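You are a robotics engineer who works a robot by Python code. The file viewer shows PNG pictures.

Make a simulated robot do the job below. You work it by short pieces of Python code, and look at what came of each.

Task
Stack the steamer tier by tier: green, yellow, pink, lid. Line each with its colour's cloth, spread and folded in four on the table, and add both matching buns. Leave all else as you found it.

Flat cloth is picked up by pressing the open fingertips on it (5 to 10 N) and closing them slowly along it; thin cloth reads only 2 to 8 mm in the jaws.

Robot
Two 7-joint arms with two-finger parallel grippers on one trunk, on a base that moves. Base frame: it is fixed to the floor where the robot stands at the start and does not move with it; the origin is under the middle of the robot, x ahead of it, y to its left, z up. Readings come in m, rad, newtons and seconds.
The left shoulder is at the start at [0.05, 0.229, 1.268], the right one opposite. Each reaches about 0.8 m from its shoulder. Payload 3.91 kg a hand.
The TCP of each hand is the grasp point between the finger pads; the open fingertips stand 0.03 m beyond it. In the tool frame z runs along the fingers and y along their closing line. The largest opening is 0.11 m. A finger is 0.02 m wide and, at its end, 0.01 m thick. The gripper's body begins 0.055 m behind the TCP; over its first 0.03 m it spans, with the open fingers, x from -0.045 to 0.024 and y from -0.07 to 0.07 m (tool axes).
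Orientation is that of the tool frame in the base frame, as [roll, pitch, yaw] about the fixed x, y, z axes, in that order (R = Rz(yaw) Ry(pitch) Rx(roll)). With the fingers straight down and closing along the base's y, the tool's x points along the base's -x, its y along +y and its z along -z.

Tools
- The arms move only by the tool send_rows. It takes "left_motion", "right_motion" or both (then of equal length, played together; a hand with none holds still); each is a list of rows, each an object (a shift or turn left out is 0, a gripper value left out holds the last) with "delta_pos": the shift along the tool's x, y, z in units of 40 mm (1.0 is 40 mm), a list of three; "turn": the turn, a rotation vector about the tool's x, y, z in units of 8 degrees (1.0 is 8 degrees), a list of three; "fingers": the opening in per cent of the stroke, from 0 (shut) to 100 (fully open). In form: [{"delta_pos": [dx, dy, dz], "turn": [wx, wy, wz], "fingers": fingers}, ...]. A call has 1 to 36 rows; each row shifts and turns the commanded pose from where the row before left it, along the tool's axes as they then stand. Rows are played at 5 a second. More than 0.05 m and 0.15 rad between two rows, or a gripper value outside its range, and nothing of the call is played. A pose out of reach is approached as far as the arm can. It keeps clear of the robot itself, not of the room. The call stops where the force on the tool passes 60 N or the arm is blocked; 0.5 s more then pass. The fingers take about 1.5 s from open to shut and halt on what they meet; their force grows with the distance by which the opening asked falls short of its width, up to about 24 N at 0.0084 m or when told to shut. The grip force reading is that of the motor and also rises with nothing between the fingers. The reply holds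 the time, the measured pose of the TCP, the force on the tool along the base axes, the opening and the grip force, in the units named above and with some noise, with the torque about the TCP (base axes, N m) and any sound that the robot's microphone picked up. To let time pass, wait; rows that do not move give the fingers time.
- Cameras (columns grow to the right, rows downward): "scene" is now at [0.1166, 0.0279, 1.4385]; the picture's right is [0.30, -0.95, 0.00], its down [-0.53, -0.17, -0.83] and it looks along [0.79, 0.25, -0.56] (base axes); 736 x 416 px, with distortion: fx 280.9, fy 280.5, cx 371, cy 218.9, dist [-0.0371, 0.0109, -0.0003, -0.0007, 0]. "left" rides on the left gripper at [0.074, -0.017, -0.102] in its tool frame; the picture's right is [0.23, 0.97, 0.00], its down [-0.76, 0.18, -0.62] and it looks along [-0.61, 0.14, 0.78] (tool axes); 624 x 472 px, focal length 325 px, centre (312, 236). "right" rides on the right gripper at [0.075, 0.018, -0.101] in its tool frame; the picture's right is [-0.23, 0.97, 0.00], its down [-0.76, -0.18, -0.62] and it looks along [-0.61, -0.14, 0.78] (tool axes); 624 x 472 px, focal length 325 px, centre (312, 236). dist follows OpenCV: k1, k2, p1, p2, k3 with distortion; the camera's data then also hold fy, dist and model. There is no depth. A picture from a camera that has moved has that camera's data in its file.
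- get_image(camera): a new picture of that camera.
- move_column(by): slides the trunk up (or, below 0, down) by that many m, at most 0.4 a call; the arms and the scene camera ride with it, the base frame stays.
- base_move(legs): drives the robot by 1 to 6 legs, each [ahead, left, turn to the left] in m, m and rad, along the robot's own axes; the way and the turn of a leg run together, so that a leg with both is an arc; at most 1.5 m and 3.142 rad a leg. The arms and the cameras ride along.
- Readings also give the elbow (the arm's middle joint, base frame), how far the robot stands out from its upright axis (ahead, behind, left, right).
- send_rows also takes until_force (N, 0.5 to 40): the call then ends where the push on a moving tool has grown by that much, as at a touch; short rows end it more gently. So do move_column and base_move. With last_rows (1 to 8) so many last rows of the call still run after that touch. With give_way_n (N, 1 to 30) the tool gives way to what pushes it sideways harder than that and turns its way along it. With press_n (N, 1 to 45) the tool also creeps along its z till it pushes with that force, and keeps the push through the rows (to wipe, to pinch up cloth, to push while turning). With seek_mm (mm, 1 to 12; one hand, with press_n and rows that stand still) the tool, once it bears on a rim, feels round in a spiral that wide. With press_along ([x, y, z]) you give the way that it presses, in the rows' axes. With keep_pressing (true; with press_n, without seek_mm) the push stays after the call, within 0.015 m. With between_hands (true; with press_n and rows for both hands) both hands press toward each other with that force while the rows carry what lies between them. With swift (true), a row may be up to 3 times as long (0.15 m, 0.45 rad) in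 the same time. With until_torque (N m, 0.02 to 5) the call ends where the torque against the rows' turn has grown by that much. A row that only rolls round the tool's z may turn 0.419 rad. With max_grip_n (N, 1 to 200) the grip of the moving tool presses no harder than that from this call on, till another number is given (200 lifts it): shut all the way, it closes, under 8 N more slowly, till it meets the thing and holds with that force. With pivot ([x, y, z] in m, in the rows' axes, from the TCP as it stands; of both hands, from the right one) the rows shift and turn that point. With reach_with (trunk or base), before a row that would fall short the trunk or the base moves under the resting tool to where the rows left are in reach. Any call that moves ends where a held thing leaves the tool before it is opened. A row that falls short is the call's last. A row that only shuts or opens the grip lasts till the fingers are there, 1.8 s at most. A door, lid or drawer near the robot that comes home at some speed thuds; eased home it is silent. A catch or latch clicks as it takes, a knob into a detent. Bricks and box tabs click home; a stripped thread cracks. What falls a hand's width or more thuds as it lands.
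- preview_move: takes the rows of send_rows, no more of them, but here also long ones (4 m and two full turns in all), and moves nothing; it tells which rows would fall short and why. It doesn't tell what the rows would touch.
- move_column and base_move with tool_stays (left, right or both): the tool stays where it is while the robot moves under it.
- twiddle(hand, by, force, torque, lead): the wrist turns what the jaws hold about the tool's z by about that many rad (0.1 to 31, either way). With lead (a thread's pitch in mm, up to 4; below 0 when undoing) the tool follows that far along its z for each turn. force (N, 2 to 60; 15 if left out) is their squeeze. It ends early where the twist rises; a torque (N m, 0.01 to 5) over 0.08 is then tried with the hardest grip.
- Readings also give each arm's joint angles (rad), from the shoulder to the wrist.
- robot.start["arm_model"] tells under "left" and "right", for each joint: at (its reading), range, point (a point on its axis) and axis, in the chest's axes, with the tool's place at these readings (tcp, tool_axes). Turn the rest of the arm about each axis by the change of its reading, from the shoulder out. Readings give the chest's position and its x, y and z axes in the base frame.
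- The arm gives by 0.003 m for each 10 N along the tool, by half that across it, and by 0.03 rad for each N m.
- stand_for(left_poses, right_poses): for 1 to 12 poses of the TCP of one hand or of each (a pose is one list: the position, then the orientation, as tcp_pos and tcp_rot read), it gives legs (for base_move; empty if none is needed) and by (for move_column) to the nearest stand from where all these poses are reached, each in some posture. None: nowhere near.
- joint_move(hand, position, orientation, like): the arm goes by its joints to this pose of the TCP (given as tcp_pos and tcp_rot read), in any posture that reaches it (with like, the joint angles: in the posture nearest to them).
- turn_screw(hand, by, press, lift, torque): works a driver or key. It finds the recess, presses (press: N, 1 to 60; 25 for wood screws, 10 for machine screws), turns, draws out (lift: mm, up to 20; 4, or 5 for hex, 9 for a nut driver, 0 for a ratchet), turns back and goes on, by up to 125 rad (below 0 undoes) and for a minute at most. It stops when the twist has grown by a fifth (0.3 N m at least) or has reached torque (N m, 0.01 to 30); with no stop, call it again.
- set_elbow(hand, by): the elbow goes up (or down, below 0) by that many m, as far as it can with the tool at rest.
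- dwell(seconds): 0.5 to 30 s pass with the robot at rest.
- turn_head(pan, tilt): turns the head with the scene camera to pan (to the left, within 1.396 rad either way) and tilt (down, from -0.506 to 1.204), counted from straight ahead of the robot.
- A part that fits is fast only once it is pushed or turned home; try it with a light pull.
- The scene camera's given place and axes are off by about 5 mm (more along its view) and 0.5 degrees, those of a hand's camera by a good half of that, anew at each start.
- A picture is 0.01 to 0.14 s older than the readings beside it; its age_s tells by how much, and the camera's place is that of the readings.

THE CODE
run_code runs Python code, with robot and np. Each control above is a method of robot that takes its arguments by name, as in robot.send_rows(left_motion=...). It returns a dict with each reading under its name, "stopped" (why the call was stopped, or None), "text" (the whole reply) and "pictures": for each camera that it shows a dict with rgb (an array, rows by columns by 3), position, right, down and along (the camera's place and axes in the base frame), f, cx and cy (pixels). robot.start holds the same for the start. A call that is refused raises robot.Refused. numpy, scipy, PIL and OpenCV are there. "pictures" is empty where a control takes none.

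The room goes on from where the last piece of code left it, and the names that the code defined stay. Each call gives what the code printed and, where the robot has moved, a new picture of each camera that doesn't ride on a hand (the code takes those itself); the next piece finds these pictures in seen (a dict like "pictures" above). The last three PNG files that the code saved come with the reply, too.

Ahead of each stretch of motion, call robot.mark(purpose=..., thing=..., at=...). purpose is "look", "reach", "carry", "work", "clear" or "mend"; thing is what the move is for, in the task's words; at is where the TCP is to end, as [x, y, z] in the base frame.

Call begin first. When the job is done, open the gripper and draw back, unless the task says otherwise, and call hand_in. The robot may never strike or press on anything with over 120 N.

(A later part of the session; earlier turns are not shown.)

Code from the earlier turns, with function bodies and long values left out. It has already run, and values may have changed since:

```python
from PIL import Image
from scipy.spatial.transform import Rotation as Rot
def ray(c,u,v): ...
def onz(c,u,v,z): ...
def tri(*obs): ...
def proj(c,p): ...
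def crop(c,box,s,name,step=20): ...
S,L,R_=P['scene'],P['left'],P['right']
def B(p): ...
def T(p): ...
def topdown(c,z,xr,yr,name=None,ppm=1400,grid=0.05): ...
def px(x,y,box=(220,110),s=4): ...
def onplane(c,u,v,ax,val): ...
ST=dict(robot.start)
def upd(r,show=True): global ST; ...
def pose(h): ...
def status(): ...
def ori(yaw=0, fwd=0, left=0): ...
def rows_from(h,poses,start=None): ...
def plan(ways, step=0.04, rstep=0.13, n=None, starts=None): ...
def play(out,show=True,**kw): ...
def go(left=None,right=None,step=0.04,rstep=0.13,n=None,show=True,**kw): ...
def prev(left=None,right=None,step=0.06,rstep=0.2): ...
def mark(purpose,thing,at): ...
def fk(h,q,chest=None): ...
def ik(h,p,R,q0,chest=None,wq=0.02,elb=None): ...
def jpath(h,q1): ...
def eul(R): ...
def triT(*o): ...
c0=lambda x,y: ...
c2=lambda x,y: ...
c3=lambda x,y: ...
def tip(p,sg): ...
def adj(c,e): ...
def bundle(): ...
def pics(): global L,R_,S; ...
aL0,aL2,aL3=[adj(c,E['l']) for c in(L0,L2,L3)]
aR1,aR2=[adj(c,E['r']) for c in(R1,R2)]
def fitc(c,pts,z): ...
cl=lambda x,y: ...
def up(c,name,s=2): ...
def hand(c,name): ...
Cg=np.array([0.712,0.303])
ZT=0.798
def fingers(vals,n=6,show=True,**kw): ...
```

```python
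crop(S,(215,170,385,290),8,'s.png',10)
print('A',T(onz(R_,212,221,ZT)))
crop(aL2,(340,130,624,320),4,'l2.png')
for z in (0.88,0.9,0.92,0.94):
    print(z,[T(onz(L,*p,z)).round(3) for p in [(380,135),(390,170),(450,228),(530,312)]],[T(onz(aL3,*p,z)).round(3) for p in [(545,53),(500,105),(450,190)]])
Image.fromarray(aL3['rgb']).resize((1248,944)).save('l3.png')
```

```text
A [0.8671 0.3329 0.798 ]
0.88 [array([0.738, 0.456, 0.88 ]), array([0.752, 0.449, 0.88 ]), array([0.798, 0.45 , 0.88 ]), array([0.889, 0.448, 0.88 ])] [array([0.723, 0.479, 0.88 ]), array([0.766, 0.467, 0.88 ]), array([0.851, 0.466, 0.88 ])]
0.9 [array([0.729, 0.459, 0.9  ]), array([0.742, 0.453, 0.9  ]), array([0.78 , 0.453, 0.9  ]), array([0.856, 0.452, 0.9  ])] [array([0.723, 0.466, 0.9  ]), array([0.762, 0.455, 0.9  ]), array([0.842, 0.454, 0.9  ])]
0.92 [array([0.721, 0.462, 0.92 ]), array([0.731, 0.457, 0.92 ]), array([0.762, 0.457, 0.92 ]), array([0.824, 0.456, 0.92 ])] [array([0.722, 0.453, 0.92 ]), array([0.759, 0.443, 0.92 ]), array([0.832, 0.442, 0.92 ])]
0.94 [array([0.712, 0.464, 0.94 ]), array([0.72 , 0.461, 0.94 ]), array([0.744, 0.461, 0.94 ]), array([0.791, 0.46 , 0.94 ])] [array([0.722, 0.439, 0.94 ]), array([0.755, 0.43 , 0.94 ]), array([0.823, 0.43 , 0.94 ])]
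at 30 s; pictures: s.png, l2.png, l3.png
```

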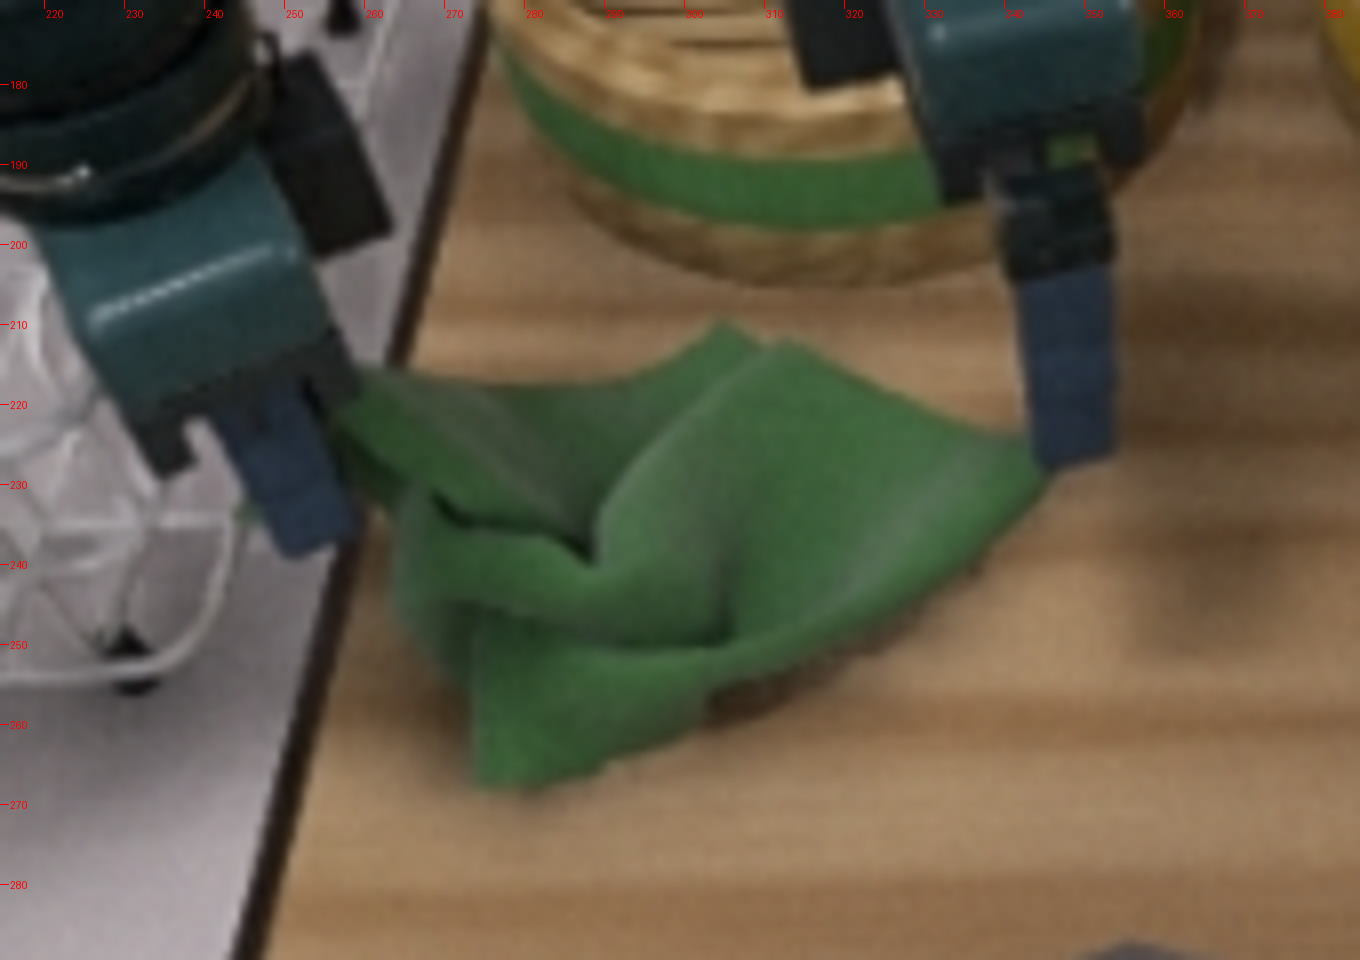

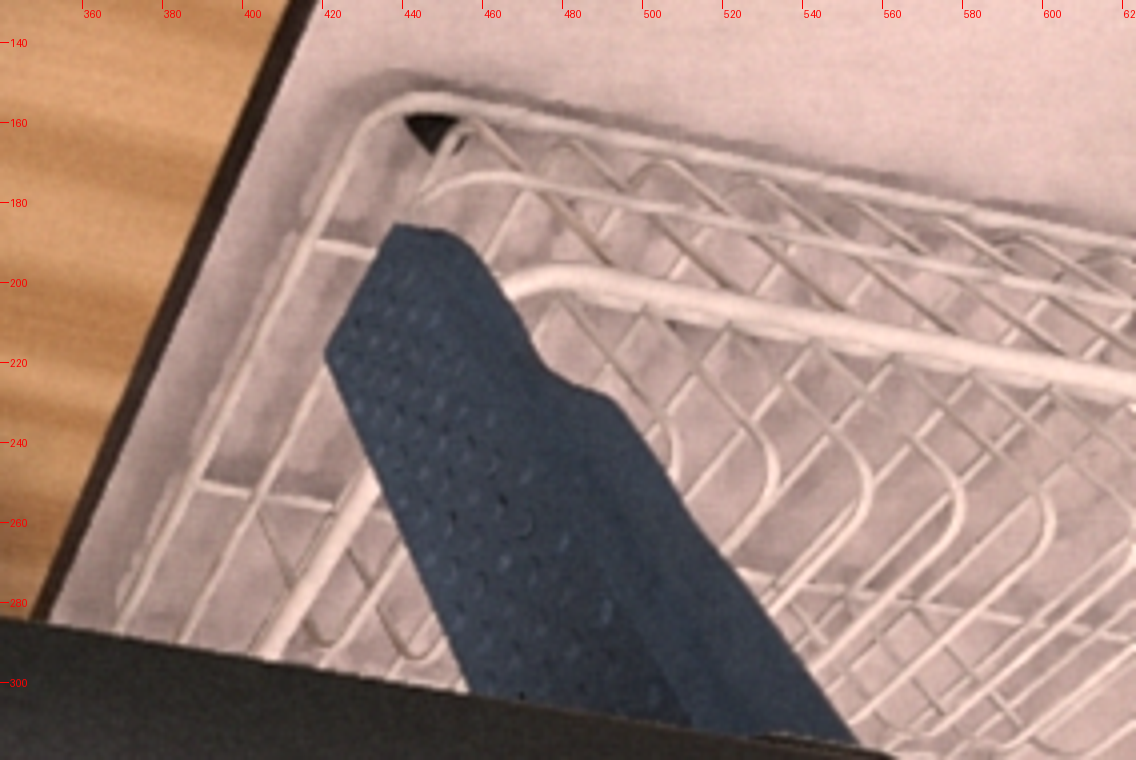

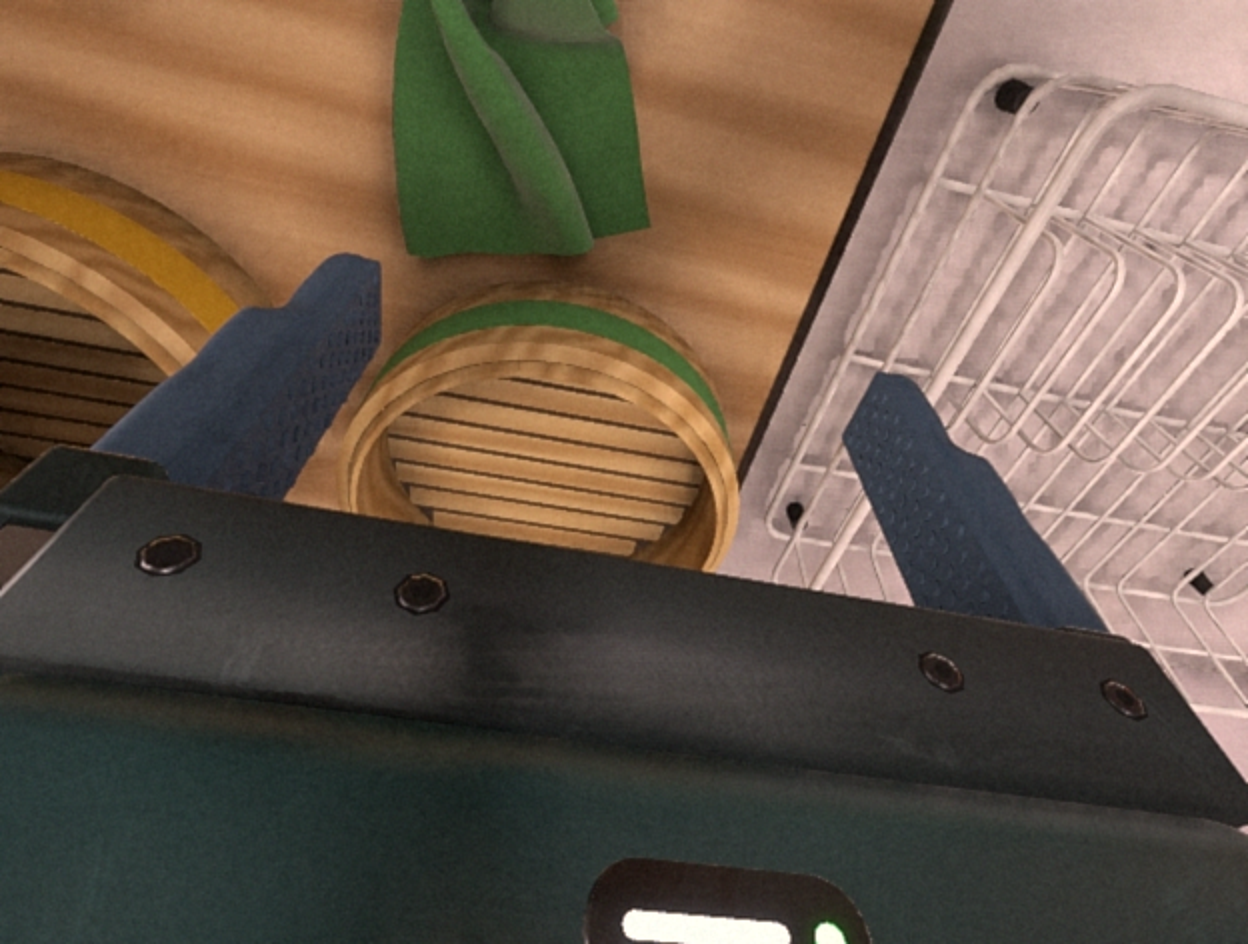

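```python
mark('work','green cloth',[0.66,0.43,0.97])
go(left=[((0.70,0.42,0.94),ori(-65)),((0.655,0.425,0.975),ori(-70))],step=0.018)
pics();crop(S,(190,170,390,320),6,'s.png',10);hand(R_,'r.png');hand(L,'l.png')
```

```text
["left joints allow a turn about the tool's z of: [2.793, -3.142]"]
t 31.9 stopped None base [0.2725 0.2   ] -0.001 chest z 1.1786
  left [0.6538 0.4254 0.9744] z [-0.  0. -1.] y [ 0.94  0.34 -0.  ] open 0.0101 gf 24.0 F [ 0.3  0.  -0.2] elb [0.502 0.681 1.203] q [ 1.73  1.01 -1.81  2.12  1.59 -1.44 -0.13]
  right [0.7846 0.235  0.9303] z [-0. -0. -1.] y [-0.97 -0.26  0.  ] open 0.11 gf 0.1 F [0.  0.1 0. ] elb [ 0.633 -0.022  1.156] q [ 1.51  0.04 -1.67  1.13  1.56 -1.45 -0.73]
at 32 s; pictures: scene, s.png, r.png, l.png
```

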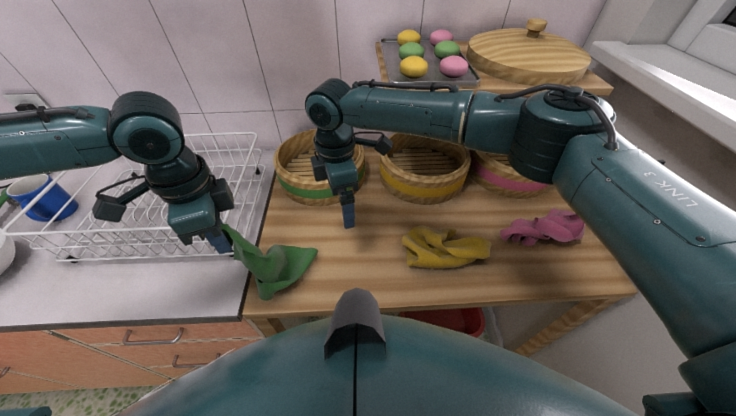

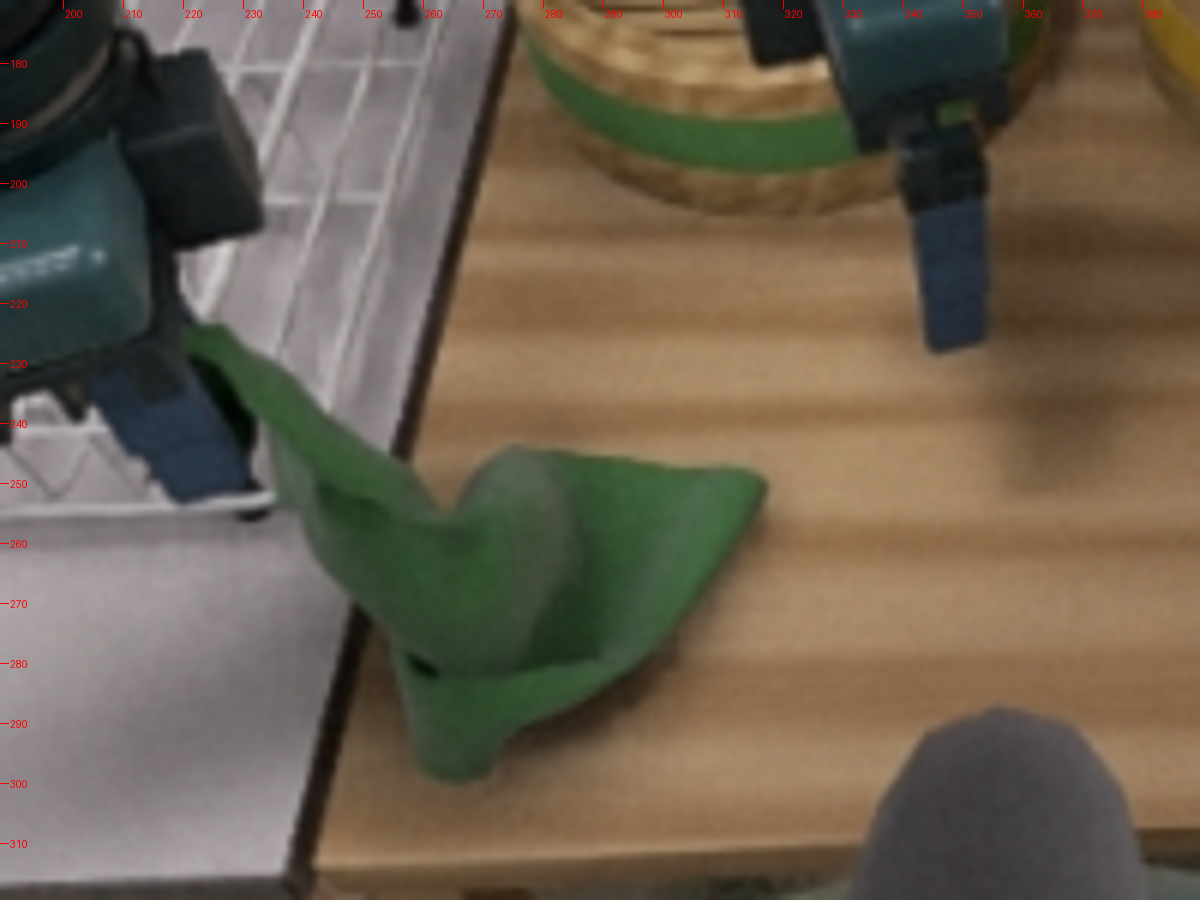

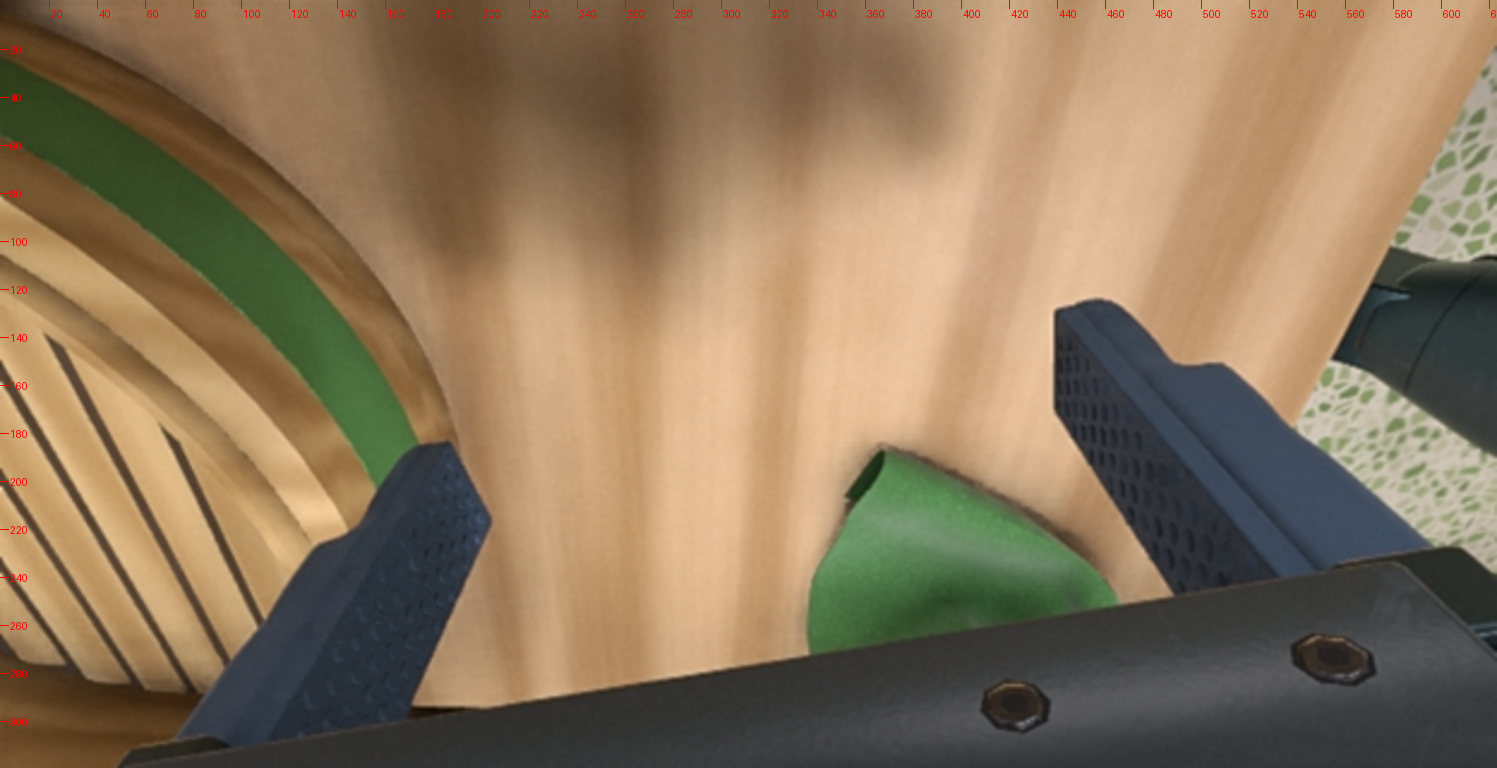

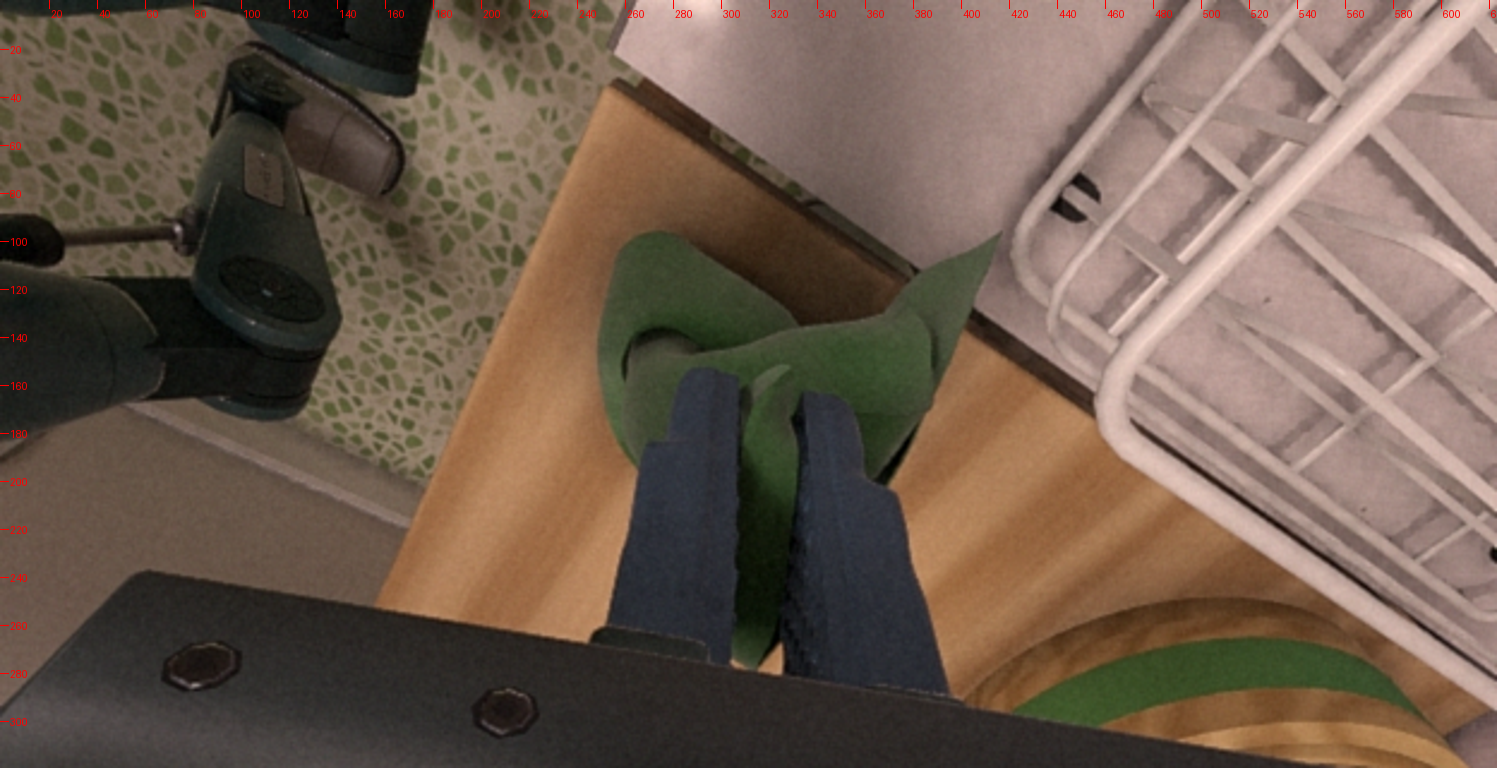

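```python
wl=[((0.66,0.39,1.05),ori(-100)),((0.69,0.35,1.12),ori(-140))]
wr=[((0.75,0.15,0.94),ori(95,0,15)),((0.70,0.16,0.93),ori(90,0,55))]
prev(left=wl,right=wr)
q,e,er,pts=ik('right',np.array(wr[-1][0]),wr[-1][1],np.array(ST['right_joint angles']));print(q,e,er,pts)
```

```text
every row is in reach
[ 1.0325  0.7993 -1.3354  1.8319  1.866  -0.7623 -0.8912] 0.0 0.0 [[ 0.323   0.0349  1.1786]
 [ 0.3231 -0.0295  1.1786]
 [ 0.379  -0.0961  1.1453]
 [ 0.5237 -0.2377  1.0647]
 [ 0.5905 -0.1673  1.0512]
 [ 0.7001  0.0044  1.039 ]
 [ 0.7001  0.0494  1.0074]]
at 33 s; pictures: scene
```

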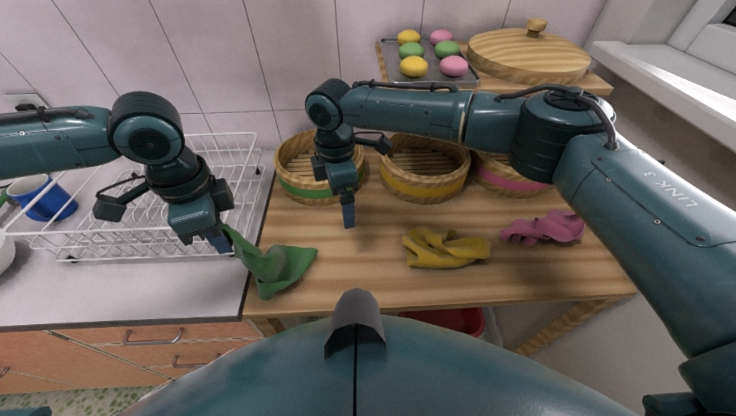

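```python
mark('work','green cloth',wl[-1][0])
go(left=wl,right=wr,step=0.02,rstep=0.1)
pics();crop(S,(190,120,390,320),5,'s.png',10);hand(R_,'r.png');hand(L,'l.png')
```

```text
["left joints allow a turn about the tool's z of: [1.745, -4.712]", "right joints allow a turn about the tool's z of: [4.538, -2.094]"]
t 36.3 stopped None base [0.2725 0.2001] -0.001 chest z 1.1795
  left [0.6896 0.3499 1.1205] z [ 0.01 -0.01 -1.  ] y [ 0.64 -0.77  0.01] open 0.0104 gf 23.5 F [ 0.   0.2 -0.4] elb [0.555 0.616 1.262] q [ 1.91  0.71 -1.57  1.86  1.88 -1.7  -1.27]
  right [0.7006 0.1599 0.9297] z [-0.    0.82 -0.58] y [-1. -0. -0.] open 0.11 gf 0.1 F [-0.1 -0.2  0. ] elb [ 0.524 -0.237  1.065] q [ 1.03  0.79 -1.33  1.82  1.87 -0.77 -0.9 ]
at 37 s; pictures: scene, s.png, r.png, l.png
```

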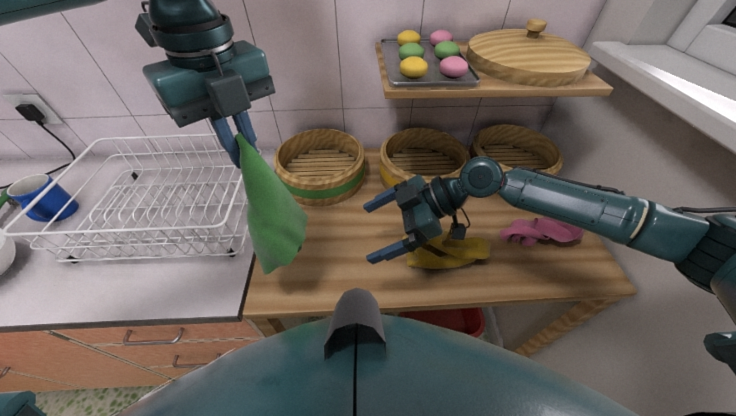

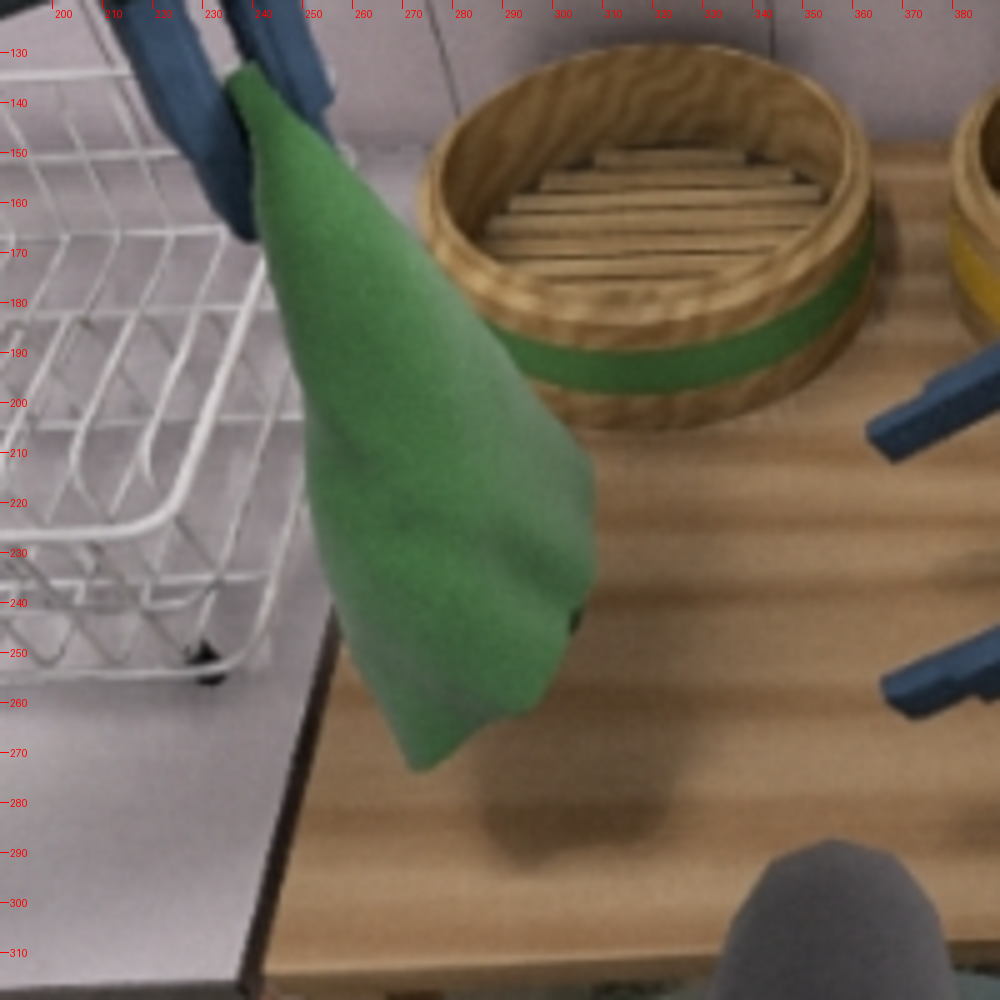

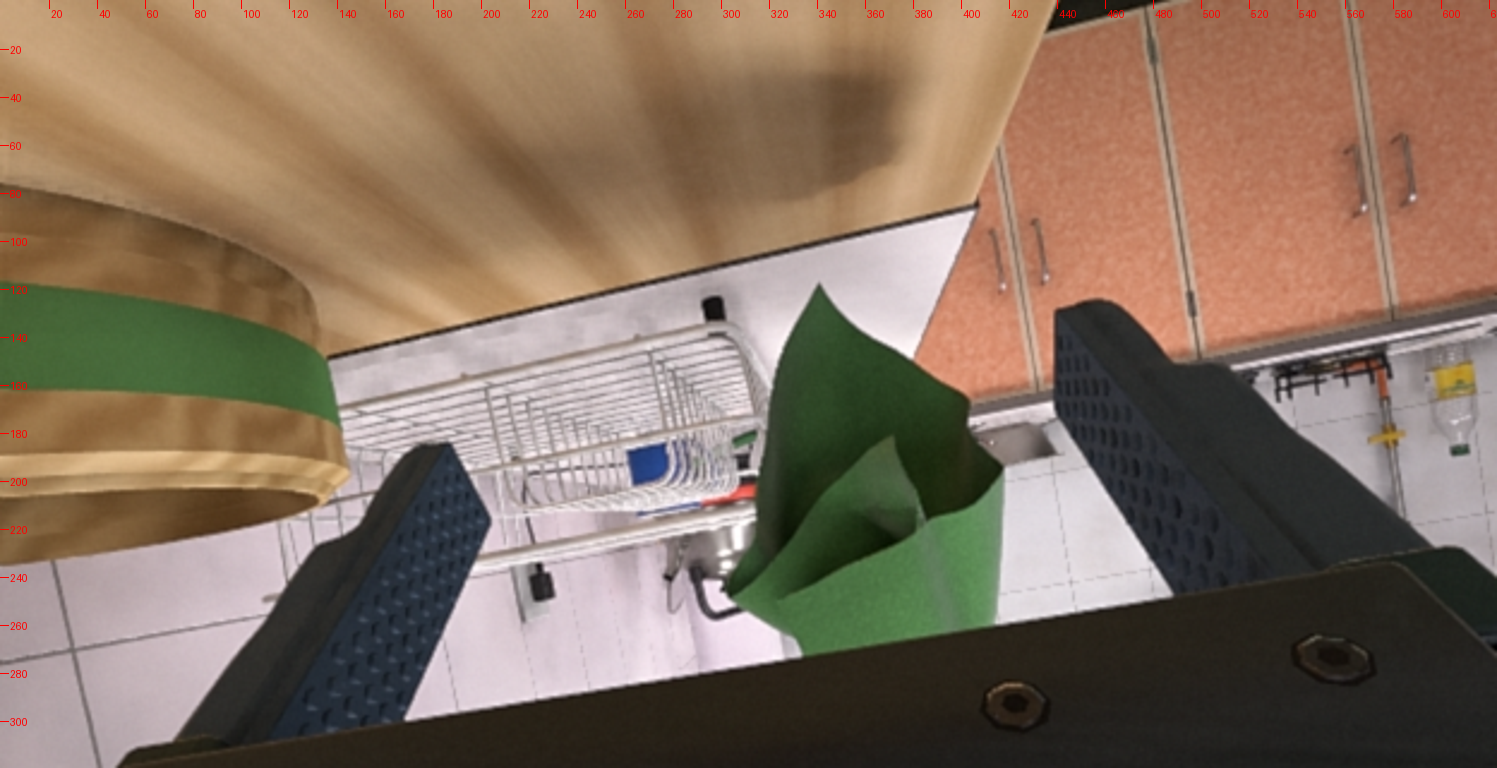

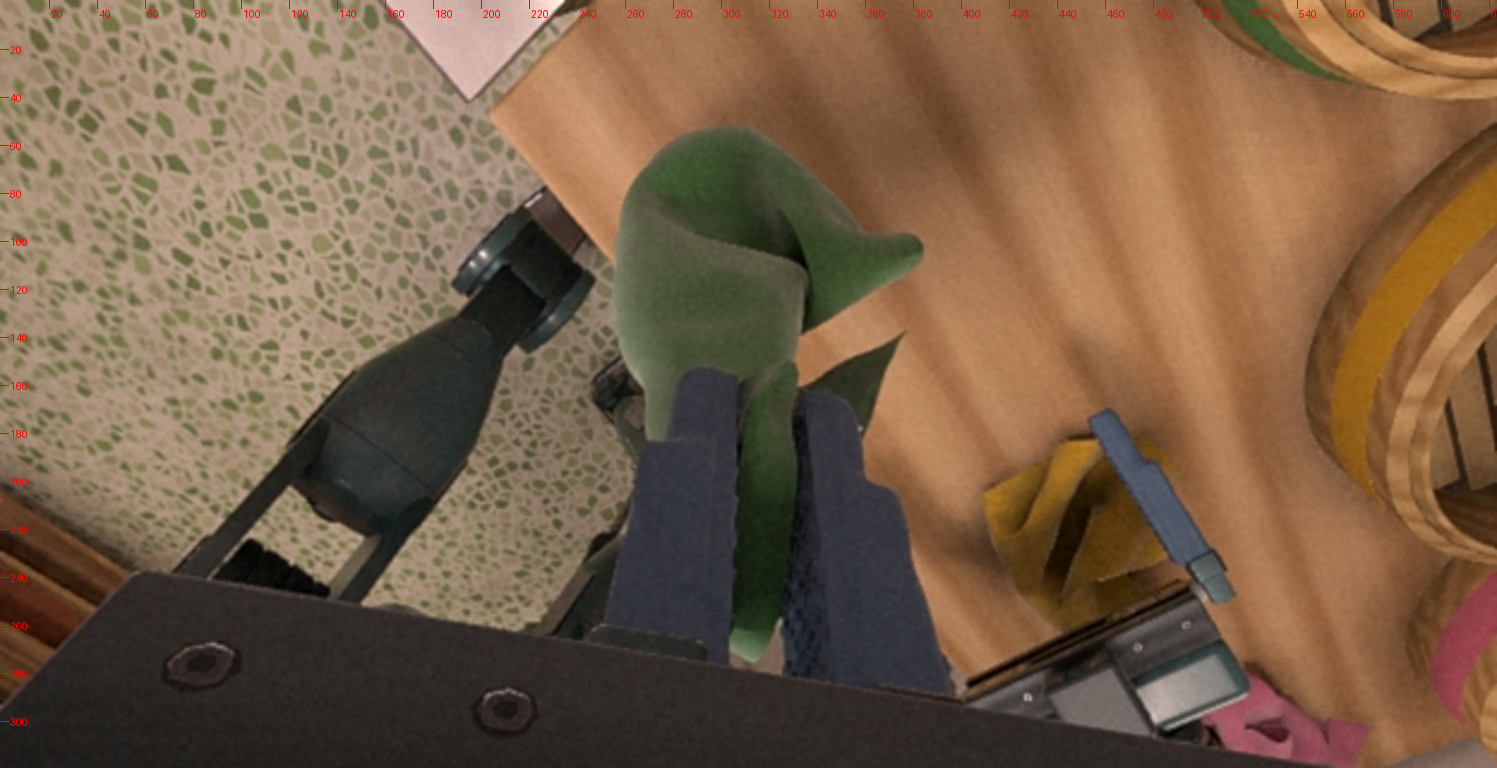

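```python
for rp in [(341,118),(371,181),(302,245),(417,194),(403,166)]:
    for lp in [(377,137),(384,103)]:
        print(rp,lp,triT((R_,*rp),(L,*lp)))
    for sp in [(274,274),(295,262),(305,242),(308,215),(308,235)]:
        print('    s',rp,sp,triT((R_,*rp),(S,*sp)))
crop(R_,(280,100,440,280),6,'r.png',10)
```

```text
(341, 118) (377, 137) (array([0.6938, 0.2479, 0.8668]), [0.0144, 0.0144])
(341, 118) (384, 103) (array([0.706 , 0.2737, 0.8604]), [0.027, 0.027])
    s (341, 118) (274, 274) (array([0.672 , 0.3786, 0.8267]), [0.0065, 0.0065])
    s (341, 118) (295, 262) (array([0.6789, 0.3319, 0.8443]), [0.0009, 0.0009])
    s (341, 118) (305, 242) (array([0.6926, 0.3061, 0.8632]), [0.0183, 0.0183])
    s (341, 118) (308, 215) (array([0.7096, 0.2906, 0.8875]), [0.0435, 0.0435])
    s (341, 118) (308, 235) (array([0.6971, 0.2979, 0.87  ]), [0.0244, 0.0244])
(371, 181) (377, 137) (array([0.6887, 0.2643, 0.9074]), [0.0222, 0.0222])
(371, 181) (384, 103) (array([0.6988, 0.2889, 0.9067]), [0.034, 0.034])
    s (371, 181) (274, 274) (array([0.6458, 0.3574, 0.8926]), [0.0167, 0.0167])
    s (371, 181) (295, 262) (array([0.6553, 0.3188, 0.8998]), [0.0088, 0.0088])
    s (371, 181) (305, 242) (array([0.6703, 0.2982, 0.9112]), [0.0077, 0.0077])
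    s (371, 181) (308, 215) (array([0.6881, 0.2877, 0.9288]), [0.0314, 0.0314])
    s (371, 181) (308, 235) (array([0.6752, 0.2917, 0.9156]), [0.0136, 0.0136])
(302, 245) (377, 137) (array([0.7193, 0.2829, 0.9458]), [0.006, 0.006])
(302, 245) (384, 103) (array([0.7311, 0.3071, 0.9478]), [0.0015, 0.0015])
    s (302, 245) (274, 274) (array([0.6793, 0.3405, 0.9221]), [0.0615, 0.0615])
    s (302, 245) (295, 262) (array([0.6866, 0.3077, 0.9234]), [0.0486, 0.0486])
    s (302, 245) (305, 242) (array([0.7022, 0.2943, 0.93  ]), [0.0297, 0.0297])
    s (302, 245) (308, 215) (array([0.7232, 0.2926, 0.9435]), [0.0049, 0.0049])
    s (302, 245) (308, 235) (array([0.7075, 0.29  , 0.933 ]), [0.023, 0.023])
(417, 194) (377, 137) (array([0.6754, 0.2624, 0.9187]), [0.0369, 0.0369])
(417, 194) (384, 103) (array([0.684 , 0.2859, 0.9204]), [0.0496, 0.0496])
    s (417, 194) (274, 274) (array([0.6173, 0.3449, 0.9194]), [0.0055, 0.0055])
    s (417, 194) (295, 262) (array([0.6294, 0.3097, 0.9234]), [0.0006, 0.0006])
    s (417, 194) (305, 242) (array([0.6452, 0.29  , 0.9328]), [0.0154, 0.0154])
    s (417, 194) (308, 215) (array([0.6628, 0.2793, 0.949 ]), [0.0373, 0.0373])
    s (417, 194) (308, 235) (array([0.6504, 0.2837, 0.9365]), [0.0207, 0.0207])
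(403, 166) (377, 137) (array([0.678 , 0.2566, 0.9006]), [0.0328, 0.0328])
(403, 166) (384, 103) (array([0.6875, 0.2806, 0.9   ]), [0.0459, 0.0459])
    s (403, 166) (274, 274) (array([0.6277, 0.3529, 0.8932]), [0.0013, 0.0013])
    s (403, 166) (295, 262) (array([0.6391, 0.3147, 0.9007]), [0.0046, 0.0046])
    s (403, 166) (305, 242) (array([0.6547, 0.293 , 0.9128]), [0.0197, 0.0197])
    s (403, 166) (308, 215) (array([0.6724, 0.2804, 0.9313]), [0.0422, 0.0422])
    s (403, 166) (308, 235) (array([0.6599, 0.286 , 0.9174]), [0.0251, 0.0251])
at 37 s; pictures: r.png
```

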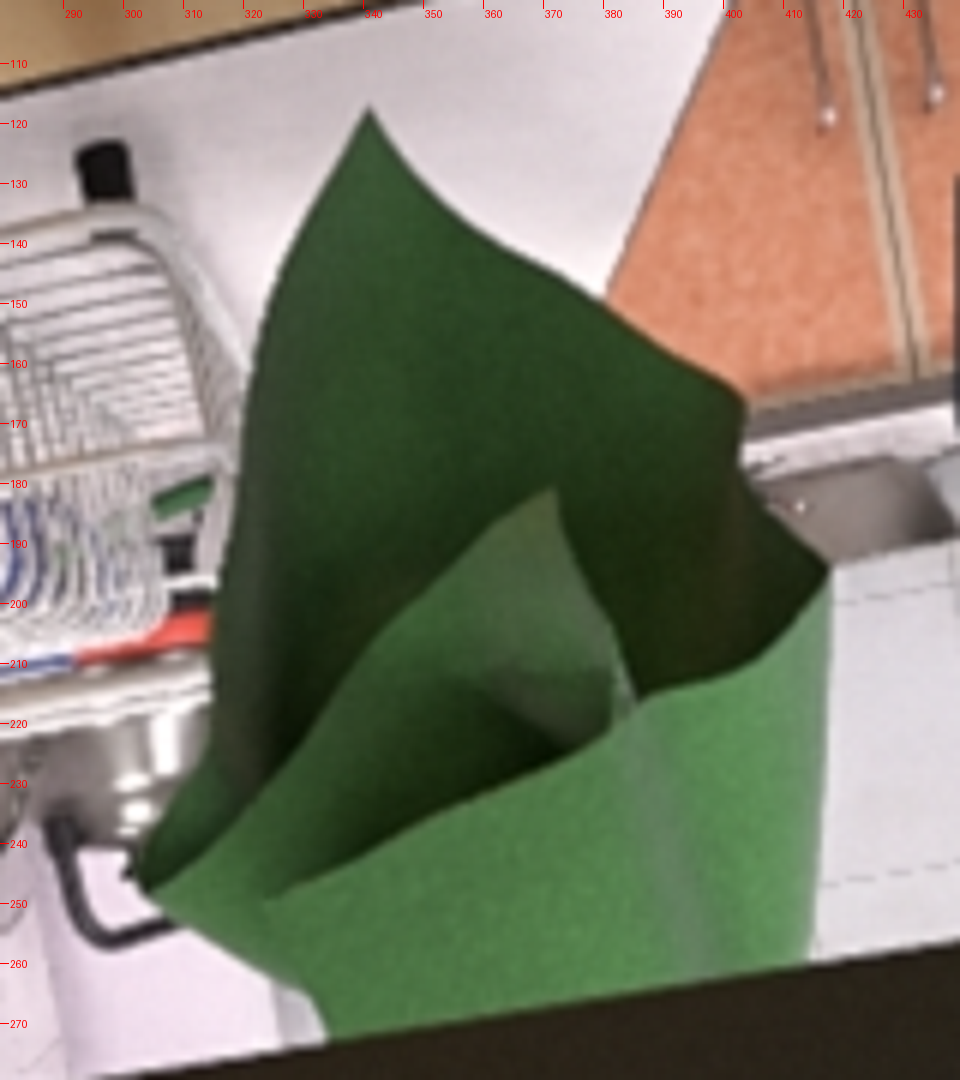

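```python
print(triT((R_,320,249),(L,377,137)))
def aim(heading,down,roll=0):
    # fingers along heading (deg from +X), pointing down by 'down' deg; camera underneath, closing line level
    return Rot.from_euler('z',heading-90,degrees=True).as_matrix()@ori(90,0,90-down)@Rot.from_euler('z',roll,degrees=True).as_matrix()
wl=[((0.735,0.355,1.125),ori(-195))]
wr=[((0.705,0.20,0.965),aim(100,18),0.05)]
prev(left=wl,right=wr)
mark('reach','green cloth',wr[-1][0])
go(left=wl,right=wr,step=0.02,rstep=0.09)
pics();crop(S,(190,120,390,320),5,'s.png',10);hand(R_,'r.png');hand(L,'l.png')
```

```text
(array([0.7131, 0.2868, 0.9517]), [0.0006, 0.0006])
every row is in reach
["left joints allow a turn about the tool's z of: [0.698, -5.76]", "right joints allow a turn about the tool's z of: [4.712, -1.745]"]
t 40.8 stopped None base [0.2725 0.2001] -0.001 chest z 1.1792
  left [0.7354 0.355  1.1249] z [ 0. -0. -1.] y [-0.26 -0.97  0.  ] open 0.0104 gf 24.1 F [-0.2  0.  -0.4] elb [0.571 0.599 1.251] q [ 1.85  0.64 -1.51  1.66  1.81 -1.77 -2.35]
  right [0.7045 0.2004 0.9642] z [-0.16  0.94 -0.31] y [-0.98 -0.17 -0.  ] open 0.0498 gf 0.1 F [ 0.2 -0.3 -0.3] elb [ 0.533 -0.2    1.026] q [ 0.91  0.64 -1.15  1.65  2.21 -0.91 -1.29]
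at 41 s; pictures: scene, s.png, r.png, l.png
```

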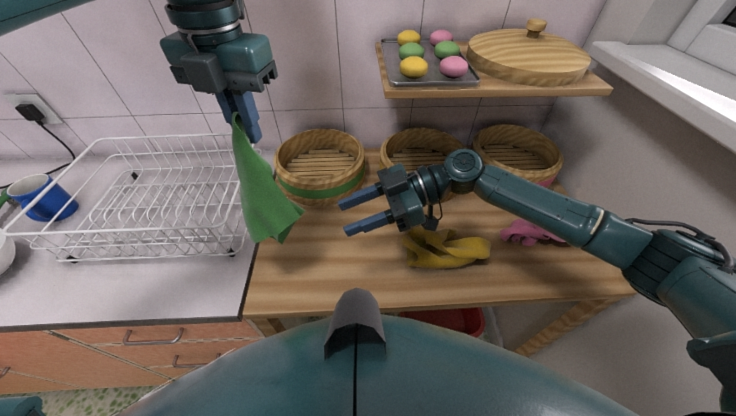

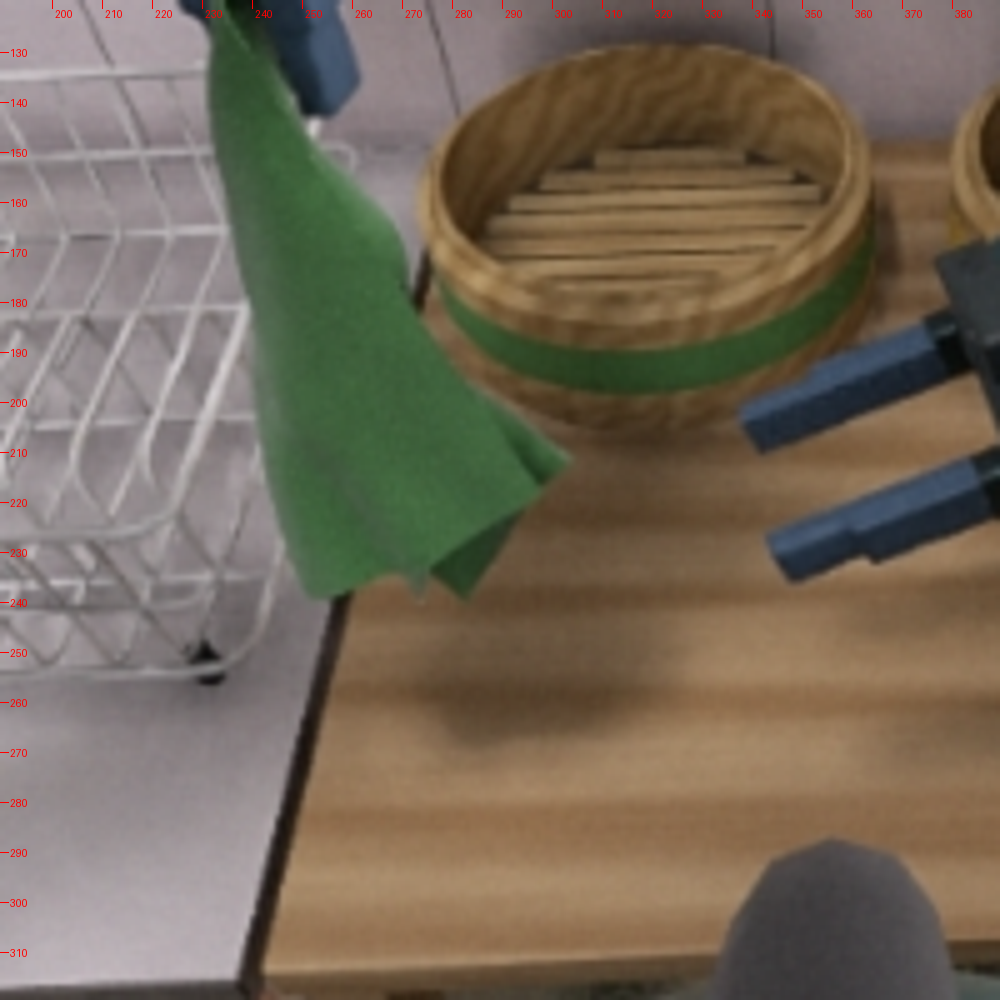

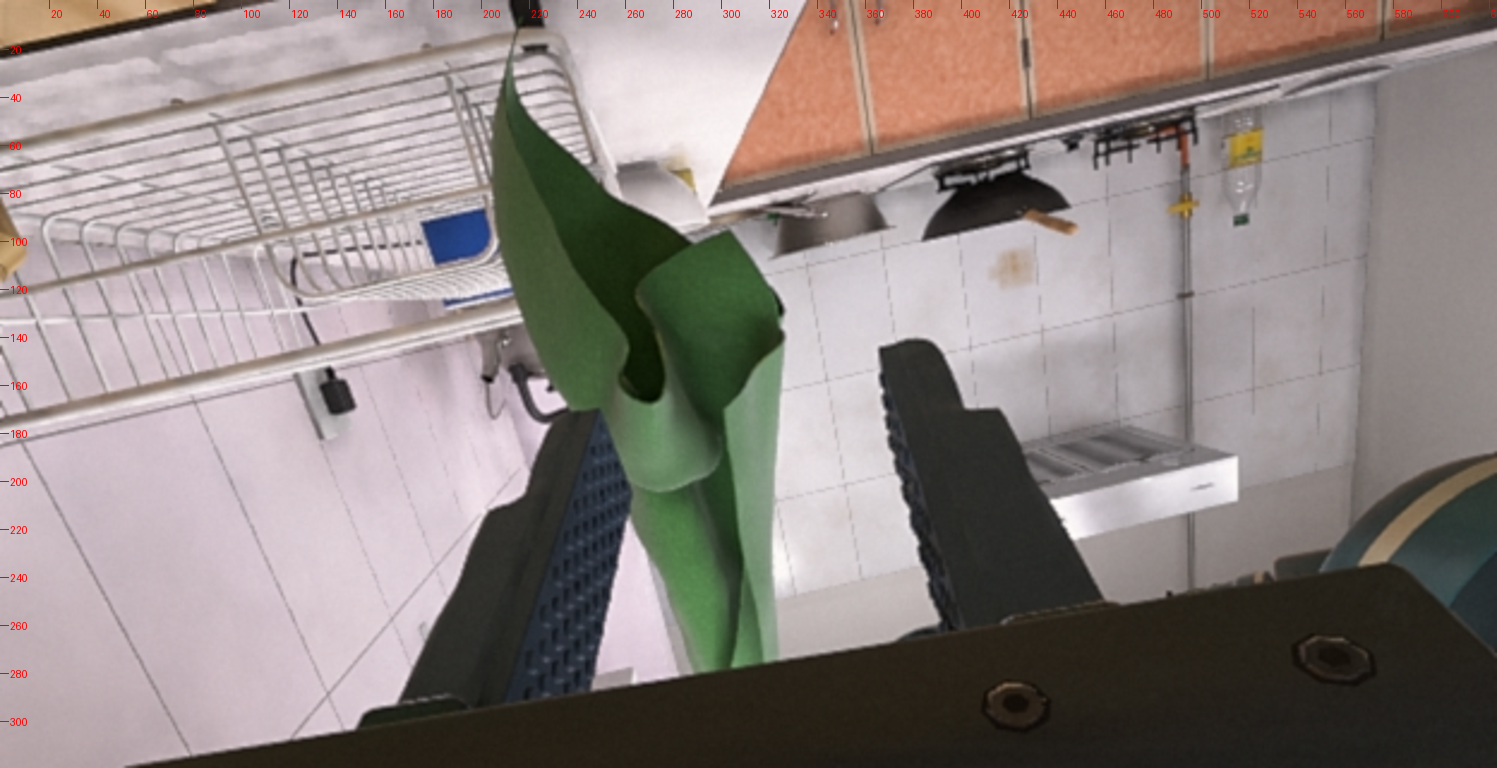

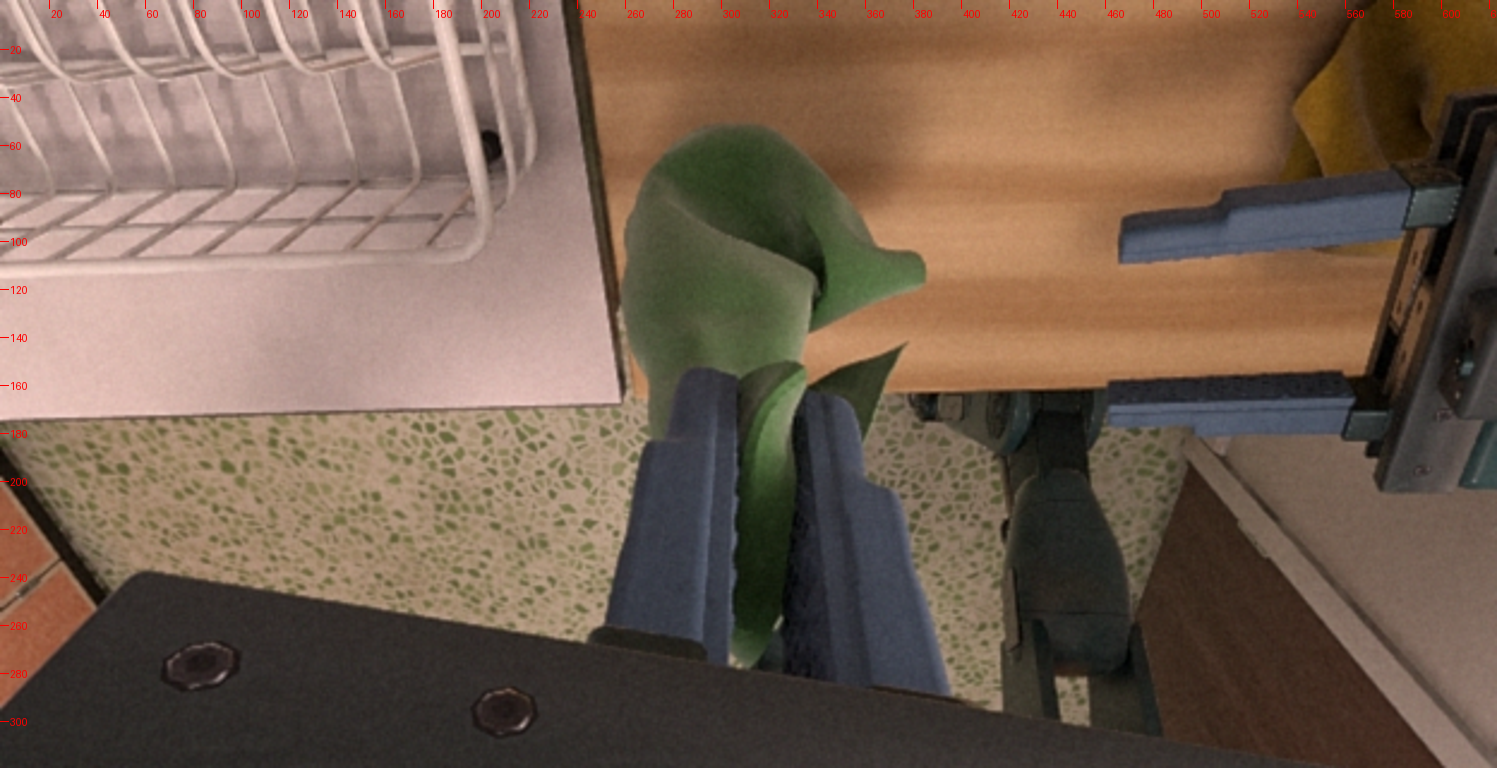

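```python
print('A',triT((R_,301,169),(L,378,142)),triT((R_,301,169),(S,297,216)))
print('lobe',triT((R_,268,167),(L,385,111)),triT((R_,268,167),(S,303,212)))
print('edge',triT((R_,325,142),(S,270,234)),triT((R_,312,153),(S,283,227)))
print('low',triT((R_,215,12),(S,283,239)))
print('inner',triT((R_,303,95),(S,273,240)))
print('right tips by L', [T(onz(L,*p,0.965)) for p in [(466,109),(461,158)]])
p,R=pose('right');print([p+R@np.array([-0.01,s*0.025,0.03]) for s in(-1,1)], [proj(L,B(p+R@np.array([-0.01,s*0.025,0.03]))) for s in(-1,1)])
```

```text
A (array([0.6966, 0.2992, 0.9583]), [0.0016, 0.0016]) (array([0.6988, 0.3072, 0.9597]), [0.0015, 0.0015])
lobe (array([0.7188, 0.2943, 0.9509]), [0.0, 0.0]) (array([0.7186, 0.3004, 0.9511]), [0.0008, 0.0008])
edge (array([0.6721, 0.3522, 0.9484]), [0.0001, 0.0001]) (array([0.6852, 0.3313, 0.9517]), [0.001, 0.001])
low (array([0.7345, 0.3637, 0.8442]), [0.0034, 0.0034])
inner (array([0.6834, 0.3585, 0.9116]), [0.0026, 0.0026])
right tips by L [array([0.723 , 0.2331, 0.965 ]), array([0.681 , 0.2263, 0.965 ])]
[array([0.7236, 0.2359, 0.9645]), array([0.6743, 0.2272, 0.9644])] [array([[462.4396, 108.1859]]), array([[457.7442, 164.7048]])]
at 41 s; pictures: none, as the robot has not moved
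```

```python
Ra=aim(108,18);A=np.array([0.696,0.301,0.959]);d=Ra[:,2]
tg=A-0.008*d+np.array([0,0,0.010])
mark('reach','green cloth',tg)
go(right=[(tg-0.04*d,Ra,0.024),(tg,Ra,0.024)],step=0.012)
pics();hand(R_,'r.png');hand(L,'l.png')
```

```text
["right joints allow a turn about the tool's z of: [4.538, -1.745]"]
t 43.7 stopped None base [0.2725 0.2001] -0.001 chest z 1.1779
  left [0.7353 0.355  1.1249] z [ 0. -0. -1.] y [-0.25 -0.97  0.  ] open 0.0104 gf 23.8 F [-0.1 -0.2 -0.4] elb [0.571 0.599 1.25 ] q [ 1.85  0.64 -1.51  1.66  1.82 -1.77 -2.35]
  right [0.6984 0.2938 0.9725] z [-0.29  0.91 -0.31] y [-0.95 -0.3  -0.  ] open 0.0238 gf 0.1 F [ 0.1 -0.1  0.1] elb [ 0.578 -0.123  1.027] q [ 1.02  0.37 -1.24  1.47  2.19 -0.93 -1.27]
at 44 s; pictures: scene, r.png, l.png
```

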